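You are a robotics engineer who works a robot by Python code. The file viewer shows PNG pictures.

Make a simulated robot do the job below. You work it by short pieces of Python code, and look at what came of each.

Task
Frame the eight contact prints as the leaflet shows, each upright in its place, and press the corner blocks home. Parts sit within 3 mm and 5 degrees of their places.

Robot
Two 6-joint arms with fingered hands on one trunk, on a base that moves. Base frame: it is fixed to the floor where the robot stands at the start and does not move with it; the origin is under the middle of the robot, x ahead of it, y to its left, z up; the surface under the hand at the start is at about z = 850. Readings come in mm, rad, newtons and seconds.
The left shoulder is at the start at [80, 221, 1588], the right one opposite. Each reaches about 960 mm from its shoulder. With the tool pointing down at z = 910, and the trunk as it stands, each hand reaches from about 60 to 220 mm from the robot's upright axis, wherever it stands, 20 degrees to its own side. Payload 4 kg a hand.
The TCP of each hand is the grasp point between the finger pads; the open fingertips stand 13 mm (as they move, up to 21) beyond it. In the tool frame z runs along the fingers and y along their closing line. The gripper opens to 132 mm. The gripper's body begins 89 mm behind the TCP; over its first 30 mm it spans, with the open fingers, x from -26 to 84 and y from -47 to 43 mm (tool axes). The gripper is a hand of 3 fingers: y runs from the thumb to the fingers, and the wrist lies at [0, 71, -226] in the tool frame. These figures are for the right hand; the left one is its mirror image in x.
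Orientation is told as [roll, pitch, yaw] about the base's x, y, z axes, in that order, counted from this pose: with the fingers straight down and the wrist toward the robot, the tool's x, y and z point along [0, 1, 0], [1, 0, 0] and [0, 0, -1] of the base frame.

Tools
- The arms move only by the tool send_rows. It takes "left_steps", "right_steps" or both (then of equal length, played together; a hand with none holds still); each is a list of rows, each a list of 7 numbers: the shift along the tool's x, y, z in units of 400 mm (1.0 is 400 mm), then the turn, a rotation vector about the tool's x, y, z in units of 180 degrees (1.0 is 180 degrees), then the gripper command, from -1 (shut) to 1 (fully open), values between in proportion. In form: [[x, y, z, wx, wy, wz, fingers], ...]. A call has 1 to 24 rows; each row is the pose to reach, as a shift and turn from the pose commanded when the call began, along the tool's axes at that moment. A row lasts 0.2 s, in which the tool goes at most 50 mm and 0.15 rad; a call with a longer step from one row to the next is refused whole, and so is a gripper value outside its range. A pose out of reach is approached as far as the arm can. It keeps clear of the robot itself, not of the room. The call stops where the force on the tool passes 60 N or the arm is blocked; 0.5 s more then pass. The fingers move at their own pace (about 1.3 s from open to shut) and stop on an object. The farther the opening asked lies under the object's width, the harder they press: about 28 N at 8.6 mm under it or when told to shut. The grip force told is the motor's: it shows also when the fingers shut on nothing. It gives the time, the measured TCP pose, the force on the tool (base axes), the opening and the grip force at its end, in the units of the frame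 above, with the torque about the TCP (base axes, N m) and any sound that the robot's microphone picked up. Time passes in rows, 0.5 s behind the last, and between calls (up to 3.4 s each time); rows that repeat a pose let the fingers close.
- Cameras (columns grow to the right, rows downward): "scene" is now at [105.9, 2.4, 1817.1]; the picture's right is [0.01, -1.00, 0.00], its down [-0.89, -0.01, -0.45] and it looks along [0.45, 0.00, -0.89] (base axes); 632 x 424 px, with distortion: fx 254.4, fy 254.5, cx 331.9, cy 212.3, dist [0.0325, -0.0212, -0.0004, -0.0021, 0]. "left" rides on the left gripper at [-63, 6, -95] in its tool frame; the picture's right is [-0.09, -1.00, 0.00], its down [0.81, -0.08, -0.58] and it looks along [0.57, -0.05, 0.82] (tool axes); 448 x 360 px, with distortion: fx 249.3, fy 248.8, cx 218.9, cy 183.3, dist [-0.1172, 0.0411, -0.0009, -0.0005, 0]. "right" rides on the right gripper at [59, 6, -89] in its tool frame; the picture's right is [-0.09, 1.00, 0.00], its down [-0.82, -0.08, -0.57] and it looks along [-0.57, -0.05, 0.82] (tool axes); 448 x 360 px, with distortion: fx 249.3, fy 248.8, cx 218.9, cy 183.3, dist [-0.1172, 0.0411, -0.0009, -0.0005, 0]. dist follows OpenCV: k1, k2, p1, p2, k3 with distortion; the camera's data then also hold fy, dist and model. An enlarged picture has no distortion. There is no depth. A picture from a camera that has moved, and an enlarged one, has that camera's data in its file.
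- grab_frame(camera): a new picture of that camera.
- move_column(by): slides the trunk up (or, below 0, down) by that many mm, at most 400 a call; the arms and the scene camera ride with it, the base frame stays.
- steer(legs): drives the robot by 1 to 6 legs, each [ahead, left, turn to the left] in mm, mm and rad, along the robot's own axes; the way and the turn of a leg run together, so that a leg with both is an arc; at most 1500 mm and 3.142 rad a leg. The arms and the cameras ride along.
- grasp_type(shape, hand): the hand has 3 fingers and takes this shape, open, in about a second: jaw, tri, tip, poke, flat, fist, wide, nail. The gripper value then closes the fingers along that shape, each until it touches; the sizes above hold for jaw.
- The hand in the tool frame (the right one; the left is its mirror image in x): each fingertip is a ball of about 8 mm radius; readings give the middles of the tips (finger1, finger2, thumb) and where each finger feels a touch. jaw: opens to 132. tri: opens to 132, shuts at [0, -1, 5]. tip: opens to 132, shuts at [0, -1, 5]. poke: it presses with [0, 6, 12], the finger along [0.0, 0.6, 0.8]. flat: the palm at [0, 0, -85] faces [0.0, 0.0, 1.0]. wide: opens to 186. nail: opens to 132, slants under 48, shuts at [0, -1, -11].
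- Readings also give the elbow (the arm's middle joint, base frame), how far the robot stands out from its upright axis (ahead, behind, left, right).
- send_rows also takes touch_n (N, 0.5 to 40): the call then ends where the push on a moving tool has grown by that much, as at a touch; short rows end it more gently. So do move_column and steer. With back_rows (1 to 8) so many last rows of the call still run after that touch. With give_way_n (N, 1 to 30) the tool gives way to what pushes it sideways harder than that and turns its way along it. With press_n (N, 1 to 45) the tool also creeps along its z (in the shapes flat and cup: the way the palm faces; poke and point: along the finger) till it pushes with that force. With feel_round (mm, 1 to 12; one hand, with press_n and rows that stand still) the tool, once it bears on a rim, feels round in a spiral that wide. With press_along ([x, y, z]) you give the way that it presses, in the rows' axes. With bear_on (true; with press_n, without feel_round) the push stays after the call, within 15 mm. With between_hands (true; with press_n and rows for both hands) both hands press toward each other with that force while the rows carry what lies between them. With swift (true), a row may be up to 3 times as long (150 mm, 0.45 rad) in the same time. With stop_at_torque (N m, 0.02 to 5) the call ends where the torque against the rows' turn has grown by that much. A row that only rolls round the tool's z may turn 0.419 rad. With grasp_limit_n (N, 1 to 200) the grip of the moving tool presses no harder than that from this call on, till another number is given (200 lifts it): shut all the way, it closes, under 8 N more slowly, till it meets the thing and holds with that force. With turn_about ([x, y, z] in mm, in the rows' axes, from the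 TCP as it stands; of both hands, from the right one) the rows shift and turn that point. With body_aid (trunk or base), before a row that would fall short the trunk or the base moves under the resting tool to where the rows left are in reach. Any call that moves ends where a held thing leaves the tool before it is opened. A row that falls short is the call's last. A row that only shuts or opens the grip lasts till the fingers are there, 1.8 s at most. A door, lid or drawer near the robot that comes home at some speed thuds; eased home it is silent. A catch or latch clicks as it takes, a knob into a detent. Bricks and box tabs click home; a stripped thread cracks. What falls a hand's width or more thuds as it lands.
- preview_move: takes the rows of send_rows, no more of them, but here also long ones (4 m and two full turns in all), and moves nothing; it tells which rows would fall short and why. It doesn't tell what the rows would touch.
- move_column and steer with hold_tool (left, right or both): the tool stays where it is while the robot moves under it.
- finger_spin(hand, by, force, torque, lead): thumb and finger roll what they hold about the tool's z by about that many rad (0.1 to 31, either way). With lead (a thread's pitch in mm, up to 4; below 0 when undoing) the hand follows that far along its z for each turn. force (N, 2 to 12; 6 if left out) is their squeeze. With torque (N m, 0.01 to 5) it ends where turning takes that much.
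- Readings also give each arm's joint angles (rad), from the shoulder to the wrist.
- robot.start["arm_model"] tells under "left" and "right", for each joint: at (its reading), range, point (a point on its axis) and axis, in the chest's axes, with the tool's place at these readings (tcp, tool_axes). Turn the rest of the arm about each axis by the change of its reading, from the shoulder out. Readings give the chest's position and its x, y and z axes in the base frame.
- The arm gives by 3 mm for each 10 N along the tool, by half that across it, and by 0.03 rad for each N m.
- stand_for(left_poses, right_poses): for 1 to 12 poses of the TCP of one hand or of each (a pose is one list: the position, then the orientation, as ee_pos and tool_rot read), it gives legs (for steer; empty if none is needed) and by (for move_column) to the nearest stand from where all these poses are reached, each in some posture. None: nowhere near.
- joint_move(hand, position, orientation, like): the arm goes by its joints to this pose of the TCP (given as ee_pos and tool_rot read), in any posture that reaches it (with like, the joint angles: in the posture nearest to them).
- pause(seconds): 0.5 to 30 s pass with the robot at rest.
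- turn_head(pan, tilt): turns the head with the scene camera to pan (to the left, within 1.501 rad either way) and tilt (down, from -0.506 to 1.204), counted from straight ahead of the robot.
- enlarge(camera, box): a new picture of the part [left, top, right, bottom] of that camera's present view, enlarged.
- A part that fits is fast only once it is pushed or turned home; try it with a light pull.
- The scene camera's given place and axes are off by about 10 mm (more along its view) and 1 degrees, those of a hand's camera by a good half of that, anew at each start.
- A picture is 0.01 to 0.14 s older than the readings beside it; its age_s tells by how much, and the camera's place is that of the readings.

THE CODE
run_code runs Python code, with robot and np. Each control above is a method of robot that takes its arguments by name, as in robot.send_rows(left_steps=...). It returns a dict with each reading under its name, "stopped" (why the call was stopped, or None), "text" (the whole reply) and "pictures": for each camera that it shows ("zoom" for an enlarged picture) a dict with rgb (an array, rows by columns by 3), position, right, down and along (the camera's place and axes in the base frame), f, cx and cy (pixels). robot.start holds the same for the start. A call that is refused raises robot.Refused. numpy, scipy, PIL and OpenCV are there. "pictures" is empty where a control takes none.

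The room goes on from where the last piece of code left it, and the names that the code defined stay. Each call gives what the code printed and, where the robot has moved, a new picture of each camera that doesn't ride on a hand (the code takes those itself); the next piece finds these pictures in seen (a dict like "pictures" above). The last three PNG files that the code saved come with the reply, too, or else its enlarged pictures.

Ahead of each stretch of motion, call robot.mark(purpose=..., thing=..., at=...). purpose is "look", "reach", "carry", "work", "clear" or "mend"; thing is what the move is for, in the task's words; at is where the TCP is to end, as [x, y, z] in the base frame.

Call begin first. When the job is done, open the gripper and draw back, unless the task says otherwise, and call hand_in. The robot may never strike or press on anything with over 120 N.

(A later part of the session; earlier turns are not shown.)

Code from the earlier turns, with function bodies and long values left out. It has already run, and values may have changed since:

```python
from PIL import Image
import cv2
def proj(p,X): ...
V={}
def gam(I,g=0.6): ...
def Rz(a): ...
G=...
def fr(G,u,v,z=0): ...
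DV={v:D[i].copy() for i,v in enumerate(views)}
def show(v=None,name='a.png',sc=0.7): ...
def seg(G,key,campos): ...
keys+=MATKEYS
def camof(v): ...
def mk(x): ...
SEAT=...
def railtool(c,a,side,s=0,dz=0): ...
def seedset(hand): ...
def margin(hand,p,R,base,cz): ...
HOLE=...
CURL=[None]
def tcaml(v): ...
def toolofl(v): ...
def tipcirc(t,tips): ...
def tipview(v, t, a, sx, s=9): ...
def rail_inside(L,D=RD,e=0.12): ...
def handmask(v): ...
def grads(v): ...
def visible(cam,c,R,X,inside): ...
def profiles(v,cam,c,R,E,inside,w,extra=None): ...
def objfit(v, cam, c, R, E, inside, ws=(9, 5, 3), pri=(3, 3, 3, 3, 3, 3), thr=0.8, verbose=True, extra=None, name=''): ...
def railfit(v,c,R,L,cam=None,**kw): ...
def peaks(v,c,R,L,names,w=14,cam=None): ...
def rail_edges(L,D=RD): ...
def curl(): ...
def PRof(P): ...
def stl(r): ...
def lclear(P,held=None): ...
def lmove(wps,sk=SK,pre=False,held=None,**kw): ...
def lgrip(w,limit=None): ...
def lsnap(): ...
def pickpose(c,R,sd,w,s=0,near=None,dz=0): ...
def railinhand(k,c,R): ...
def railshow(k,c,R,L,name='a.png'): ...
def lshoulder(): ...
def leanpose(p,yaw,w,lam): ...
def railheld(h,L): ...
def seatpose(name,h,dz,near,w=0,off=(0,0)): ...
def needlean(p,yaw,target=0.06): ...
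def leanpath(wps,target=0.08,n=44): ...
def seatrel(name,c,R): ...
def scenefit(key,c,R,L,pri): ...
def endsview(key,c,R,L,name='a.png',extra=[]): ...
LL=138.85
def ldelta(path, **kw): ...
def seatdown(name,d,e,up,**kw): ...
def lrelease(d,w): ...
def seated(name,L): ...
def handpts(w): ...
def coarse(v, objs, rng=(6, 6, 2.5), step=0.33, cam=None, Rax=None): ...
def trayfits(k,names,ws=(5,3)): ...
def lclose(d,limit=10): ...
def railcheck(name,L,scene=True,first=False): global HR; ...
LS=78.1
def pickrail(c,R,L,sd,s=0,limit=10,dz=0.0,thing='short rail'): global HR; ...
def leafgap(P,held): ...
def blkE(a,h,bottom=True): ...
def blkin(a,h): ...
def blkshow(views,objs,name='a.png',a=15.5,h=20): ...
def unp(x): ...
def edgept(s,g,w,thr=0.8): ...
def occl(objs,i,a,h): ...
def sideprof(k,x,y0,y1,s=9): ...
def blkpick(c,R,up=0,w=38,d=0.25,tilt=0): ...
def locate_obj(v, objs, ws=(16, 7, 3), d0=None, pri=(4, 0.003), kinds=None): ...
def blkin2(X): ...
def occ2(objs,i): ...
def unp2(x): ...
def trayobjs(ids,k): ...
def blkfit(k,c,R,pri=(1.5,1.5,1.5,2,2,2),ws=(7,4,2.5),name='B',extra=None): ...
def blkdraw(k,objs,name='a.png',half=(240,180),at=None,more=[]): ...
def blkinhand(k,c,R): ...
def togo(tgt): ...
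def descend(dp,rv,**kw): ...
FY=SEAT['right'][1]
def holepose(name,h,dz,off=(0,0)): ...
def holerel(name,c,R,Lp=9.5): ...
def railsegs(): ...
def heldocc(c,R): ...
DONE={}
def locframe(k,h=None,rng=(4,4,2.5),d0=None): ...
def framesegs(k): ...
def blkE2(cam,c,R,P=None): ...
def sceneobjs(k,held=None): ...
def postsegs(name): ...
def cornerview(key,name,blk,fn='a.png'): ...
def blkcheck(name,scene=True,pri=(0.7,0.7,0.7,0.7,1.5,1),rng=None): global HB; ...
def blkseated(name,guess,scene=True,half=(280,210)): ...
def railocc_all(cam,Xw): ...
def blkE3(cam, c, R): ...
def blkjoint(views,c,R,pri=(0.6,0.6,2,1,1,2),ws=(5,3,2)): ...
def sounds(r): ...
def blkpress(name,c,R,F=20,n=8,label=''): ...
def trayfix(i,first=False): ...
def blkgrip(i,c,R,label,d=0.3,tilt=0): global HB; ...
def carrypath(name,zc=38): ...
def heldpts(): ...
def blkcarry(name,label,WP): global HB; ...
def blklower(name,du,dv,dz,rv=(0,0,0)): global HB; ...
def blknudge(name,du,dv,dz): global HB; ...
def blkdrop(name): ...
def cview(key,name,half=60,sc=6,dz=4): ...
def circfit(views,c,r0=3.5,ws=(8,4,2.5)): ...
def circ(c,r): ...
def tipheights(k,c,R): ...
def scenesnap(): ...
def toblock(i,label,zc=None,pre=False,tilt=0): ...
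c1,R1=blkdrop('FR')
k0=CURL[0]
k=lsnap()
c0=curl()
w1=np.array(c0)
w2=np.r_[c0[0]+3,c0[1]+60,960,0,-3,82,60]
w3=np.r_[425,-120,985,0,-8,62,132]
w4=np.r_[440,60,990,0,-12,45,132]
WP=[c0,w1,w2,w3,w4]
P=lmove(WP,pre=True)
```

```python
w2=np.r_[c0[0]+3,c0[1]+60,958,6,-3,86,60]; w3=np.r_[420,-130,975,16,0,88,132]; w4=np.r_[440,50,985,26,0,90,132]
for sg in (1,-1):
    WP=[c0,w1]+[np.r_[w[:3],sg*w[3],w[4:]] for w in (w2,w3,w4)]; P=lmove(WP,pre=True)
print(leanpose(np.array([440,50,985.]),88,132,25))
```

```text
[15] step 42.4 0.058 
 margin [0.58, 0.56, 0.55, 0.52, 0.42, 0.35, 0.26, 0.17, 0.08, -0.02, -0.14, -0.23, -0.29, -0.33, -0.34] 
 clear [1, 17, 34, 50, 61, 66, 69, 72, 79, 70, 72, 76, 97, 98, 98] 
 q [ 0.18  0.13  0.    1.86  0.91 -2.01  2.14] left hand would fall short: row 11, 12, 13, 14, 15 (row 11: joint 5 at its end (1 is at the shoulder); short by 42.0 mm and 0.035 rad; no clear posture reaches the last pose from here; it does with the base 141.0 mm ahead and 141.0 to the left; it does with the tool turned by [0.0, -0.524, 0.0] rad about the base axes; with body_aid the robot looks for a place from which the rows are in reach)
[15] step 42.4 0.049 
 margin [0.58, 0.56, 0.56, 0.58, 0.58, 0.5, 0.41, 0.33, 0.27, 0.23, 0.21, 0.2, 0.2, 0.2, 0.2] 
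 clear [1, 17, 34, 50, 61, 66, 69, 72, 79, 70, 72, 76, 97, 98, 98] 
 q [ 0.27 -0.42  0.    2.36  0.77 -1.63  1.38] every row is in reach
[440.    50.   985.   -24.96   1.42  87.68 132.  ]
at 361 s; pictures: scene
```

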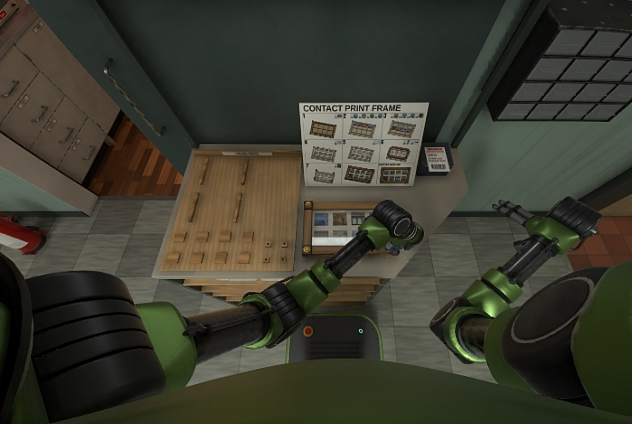

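```python
robot.mark(purpose='clear',thing='the finished frame',at=[440.,50.,985.]); r=lmove(WP); print(sounds(r))
sk=scenesnap(); cm=camof(sk)
for n_ in HOLE:
    c2,R2=blkjoint([sk],HOLE[n_]+[0,0,1.0],Rz(FY),pri=(0.6,0.6,0.3,0.5,0.5,2)); holerel(n_,c2,R2)
for n_,(s,a) in SEAT.items():
    L=LS if n_ in('left','right') else LL; cc=objfit(sk,cm,s,Rz(a),[e for e in rail_edges(L) if e[2] in('co','cl','bl','zo','fofl','cocl')],rail_inside(L),pri=(0.7,0.7,0.3,0.3,0.1,0.4),ws=(4,3,2),verbose=False); print(n_,end=''); seatrel(n_,*cc)
# rectified top view of the frame
s_=4.0; vs=np.arange(175,-175,-1/s_); us=np.arange(115,-115,-1/s_); Vv,Uu=np.meshgrid(vs,us); X=np.array(fr(G,0,0,0))+np.stack([Uu.ravel(),Vv.ravel(),np.full(Uu.size,872.)],1)@Rz(FY).T
uv=proj(cm,X).astype(np.float32).reshape(Uu.shape+(2,)); gam(Image.fromarray(cv2.remap(V[sk]['rgb'],uv[...,0],uv[...,1],cv2.INTER_CUBIC))).save('a.png')
z2=robot.enlarge(camera='scene',box=[376,161,418,188])['pictures']['zoom']['rgb']; Image.fromarray(z2).resize((1264,842),Image.BICUBIC).save('b.png')
k=lsnap(); show(k,'c.png',0.75)
```

```text
t 364.2 stop None | L [440.8, 48.2, 981.4] [-25.61  -0.17  89.9 ] F [-0.3, 0.5, 0.2] T [0.02, 0.0, 0.0] w 129.9 gf 0.0 touch None chest z 1455.8
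[]
located s44 13 res 0.17 out 0 [-1.05 -0.04  0.01] [0.06 0.   0.06]
located s44 124 res 0.45 out 1 [-0.75 -0.04 -0.31] [0.08 0.01 0.03]
joint {'s44': 22} res 0.56 out 1 sd [0.14 0.16 0.29 0.45 0.42 0.57]
  vs hole FR: u -0.46 v 0.04 up 0.94 | peg tip u -0.55 v 0.06 | tilt 0.07 0.55 yaw 1.01
joint {'s44': 20} res 0.34 out 0 sd [0.2  0.16 0.29 0.44 0.4  0.64]
  vs hole BR: u 0.16 v -0.16 up 1.04 | peg tip u 0.18 v -0.15 | tilt 0.05 -0.12 yaw 0.21
joint {'s44': 20} res 0.47 out 0 sd [0.2  0.14 0.29 0.46 0.41 0.73]
  vs hole BL: u 0.11 v -0.01 up 1.03 | peg tip u 0.14 v -0.01 | tilt -0.05 -0.18 yaw -0.05
joint {'s44': 22} res 0.84 out 0 sd [0.15 0.14 0.29 0.47 0.41 0.6 ]
  vs hole FL: u -0.35 v 0.14 up 0.93 | peg tip u -0.39 v 0.15 | tilt 0.07 0.25 yaw 0.58
right  vs seat: along -0.19  inward -0.34  up -0.10 | roll 0.02 pitch 0.04 yaw 0.43
left  vs seat: along -0.27  inward -0.31  up -0.04 | roll -0.14 pitch -0.05 yaw 0.40
back  vs seat: along 0.26  inward -0.08  up -0.07 | roll 0.39 pitch 0.00 yaw -0.03
front  vs seat: along -0.52  inward -0.01  up -0.10 | roll -0.27 pitch 0.01 yaw 0.10
at 364 s; pictures: scene, a.png, b.png, c.png
```

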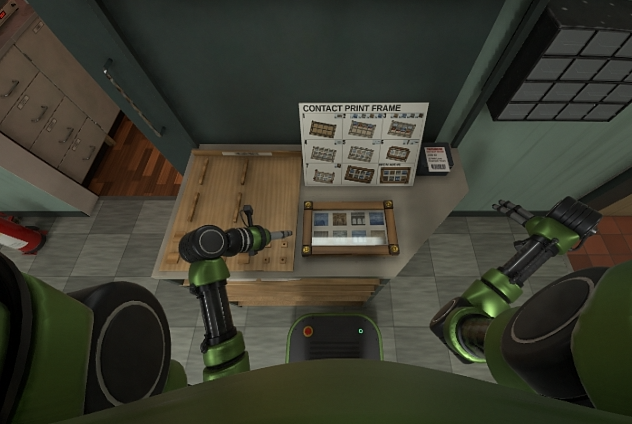

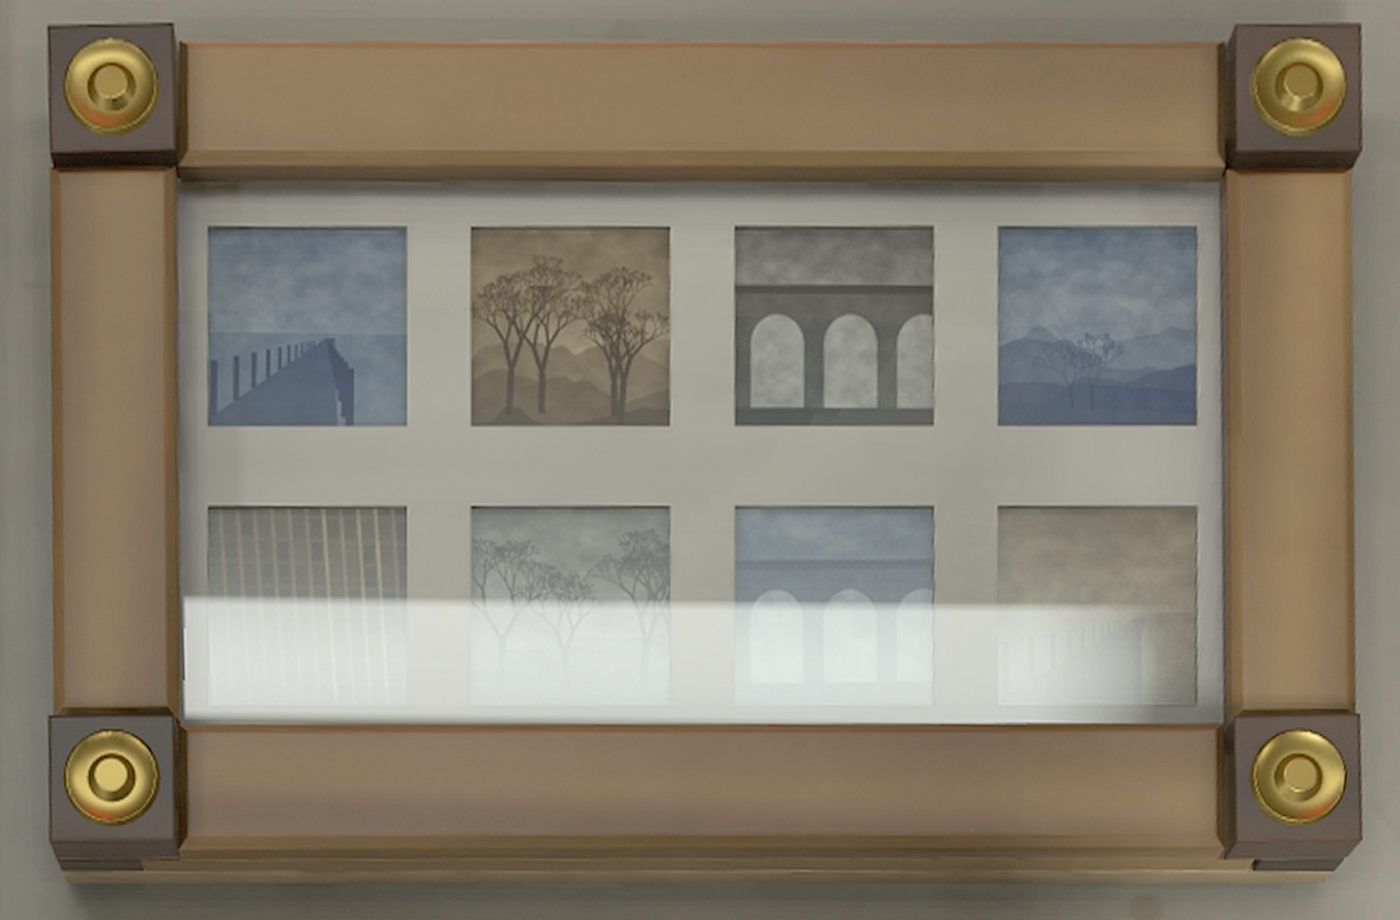

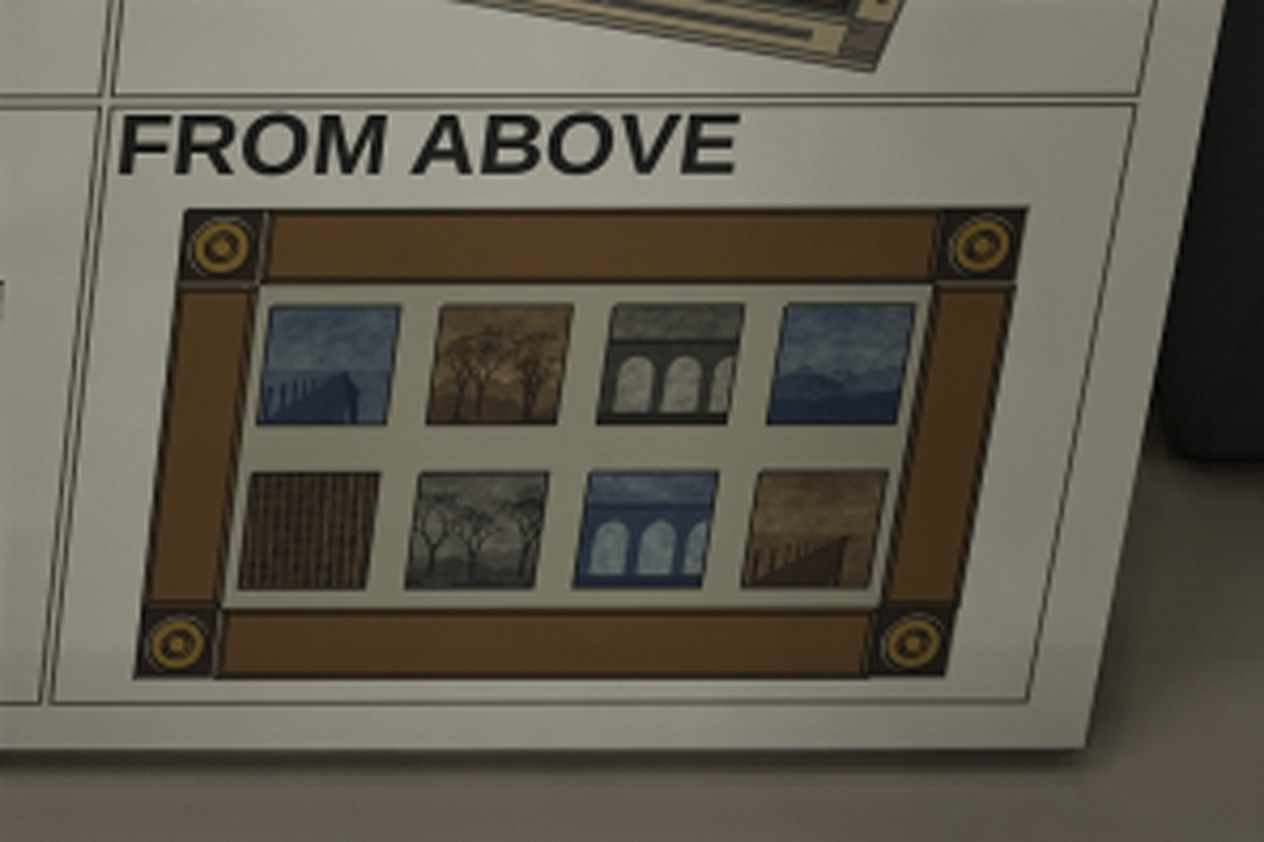

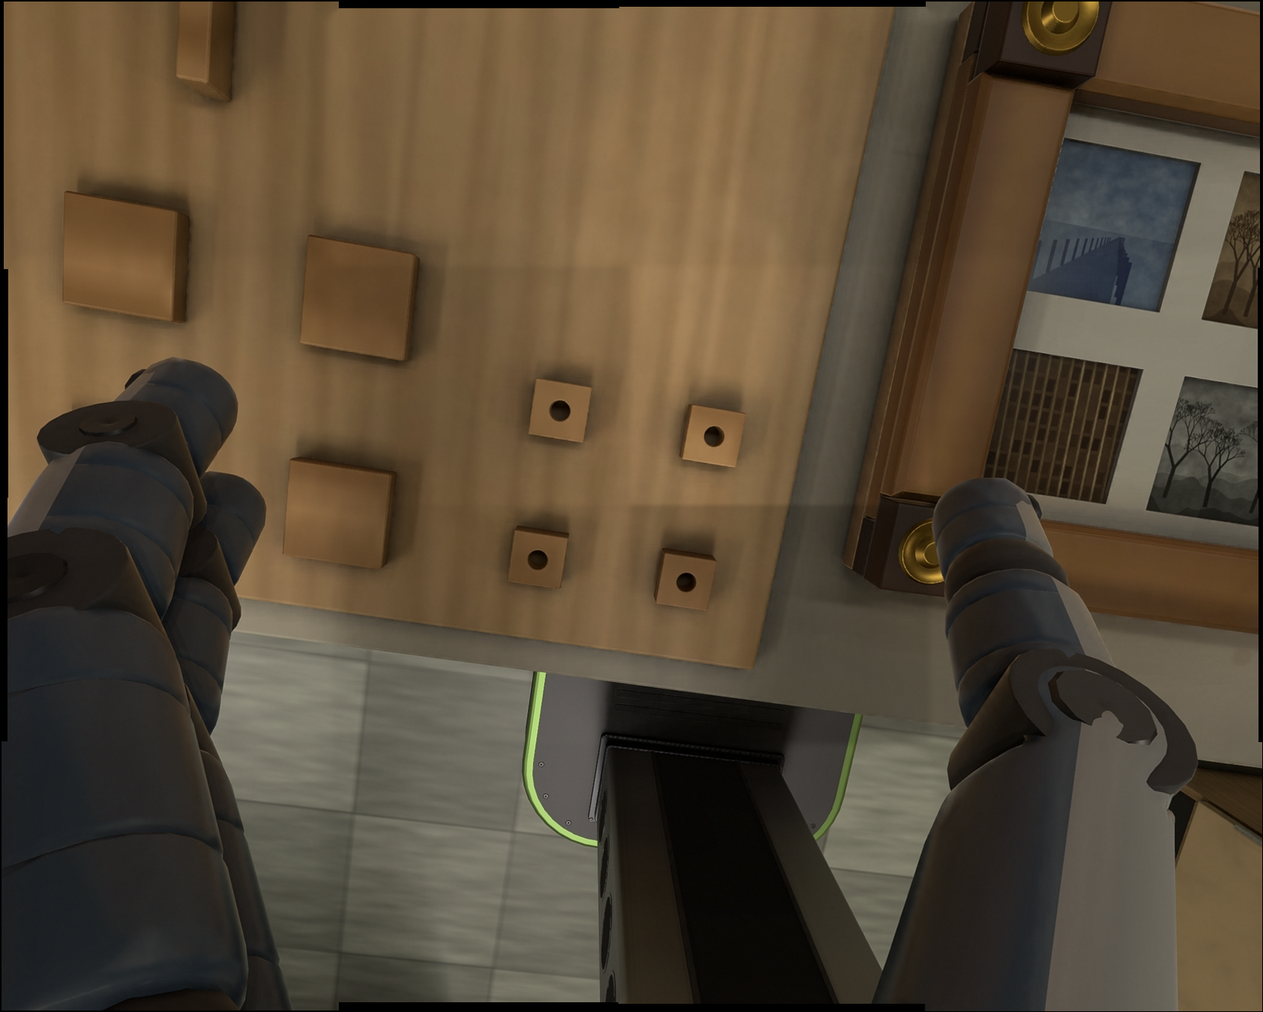

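```python
zz=np.mean([robot.enlarge(camera='scene',box=[376,161,418,188])['pictures']['zoom']['rgb'].astype(np.float32) for _ in range(8)],0)
src=np.float32([[252,473],[381,473],[368,589],[238,589]])/2; N=96; dst=np.float32([[0,0],[N,0],[N,N],[0,N]])
A=cv2.warpPerspective(zz,cv2.getPerspectiveTransform(src-0.25,dst),(N,N),flags=cv2.INTER_CUBIC).mean(2)
cm=camof('l39'); ks=[k_ for k_ in keys if k_[0]=='mt' and k_[1]!='o']; pts=np.array([p for k_ in ks for p in seg(G,k_,cm['position'])[:2]]); F_=(pts-np.array(fr(G,0,0,0)))@Rz(FY); sel=F_[(F_[:,0]<0)&(F_[:,1]>68)]
cu,cv=sel[:,0].mean(),sel[:,1].mean(); hw=G['mw']; Vv,Uu=np.meshgrid(np.linspace(cv+hw,cv-hw,384),np.linspace(cu+hw,cu-hw,384))
X=np.array(fr(G,0,0,0))+np.stack([Uu.ravel(),Vv.ravel(),np.full(Uu.size,sel[:,2].mean()-1.2)],1)@Rz(FY).T; uv=proj(cm,X).astype(np.float32).reshape(384,384,2)
Bf=cv2.remap(V['l39']['rgb'],uv[...,0],uv[...,1],cv2.INTER_LINEAR); B=cv2.resize(Bf,(N,N),interpolation=cv2.INTER_AREA).mean(2).astype(np.float32)
bp=lambda a,s:cv2.GaussianBlur(a,(0,0),s)-cv2.GaussianBlur(a,(0,0),6)
for r_ in range(4):
    best=max(cv2.matchTemplate(bp(A.astype(np.float32),0.5),cv2.resize(bp(np.rot90(B,r_).copy(),1.3),None,fx=sx,fy=sy)[12:-12,12:-12],cv2.TM_CCOEFF_NORMED).max() for sx in np.arange(0.94,1.07,0.01) for sy in (0.96,1,1.04)); print(r_*90,round(float(best),3))
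W=Image.new('RGB',(768,384)); W.paste(Image.fromarray(np.clip((A-A.mean())*6+110,0,255).astype(np.uint8)).resize((384,384),Image.BICUBIC),(0,0)); W.paste(gam(Image.fromarray(Bf)),(384,0)); W.save('a.png')
```

```text
0 0.9
90 0.1
180 0.742
270 0.079
at 364 s; pictures: a.png
```

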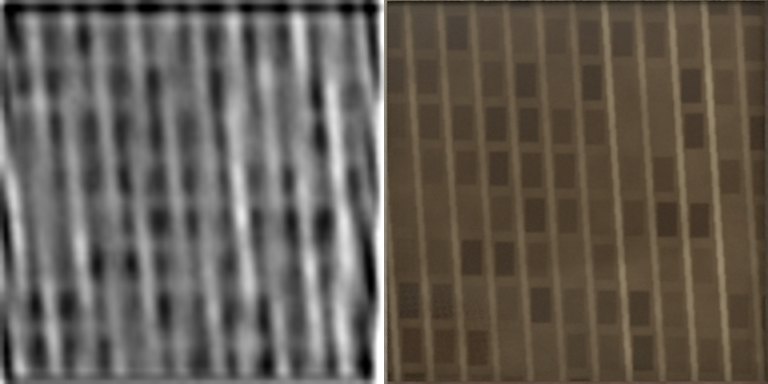

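Request:
hand_in()

```text
Handed in.
```

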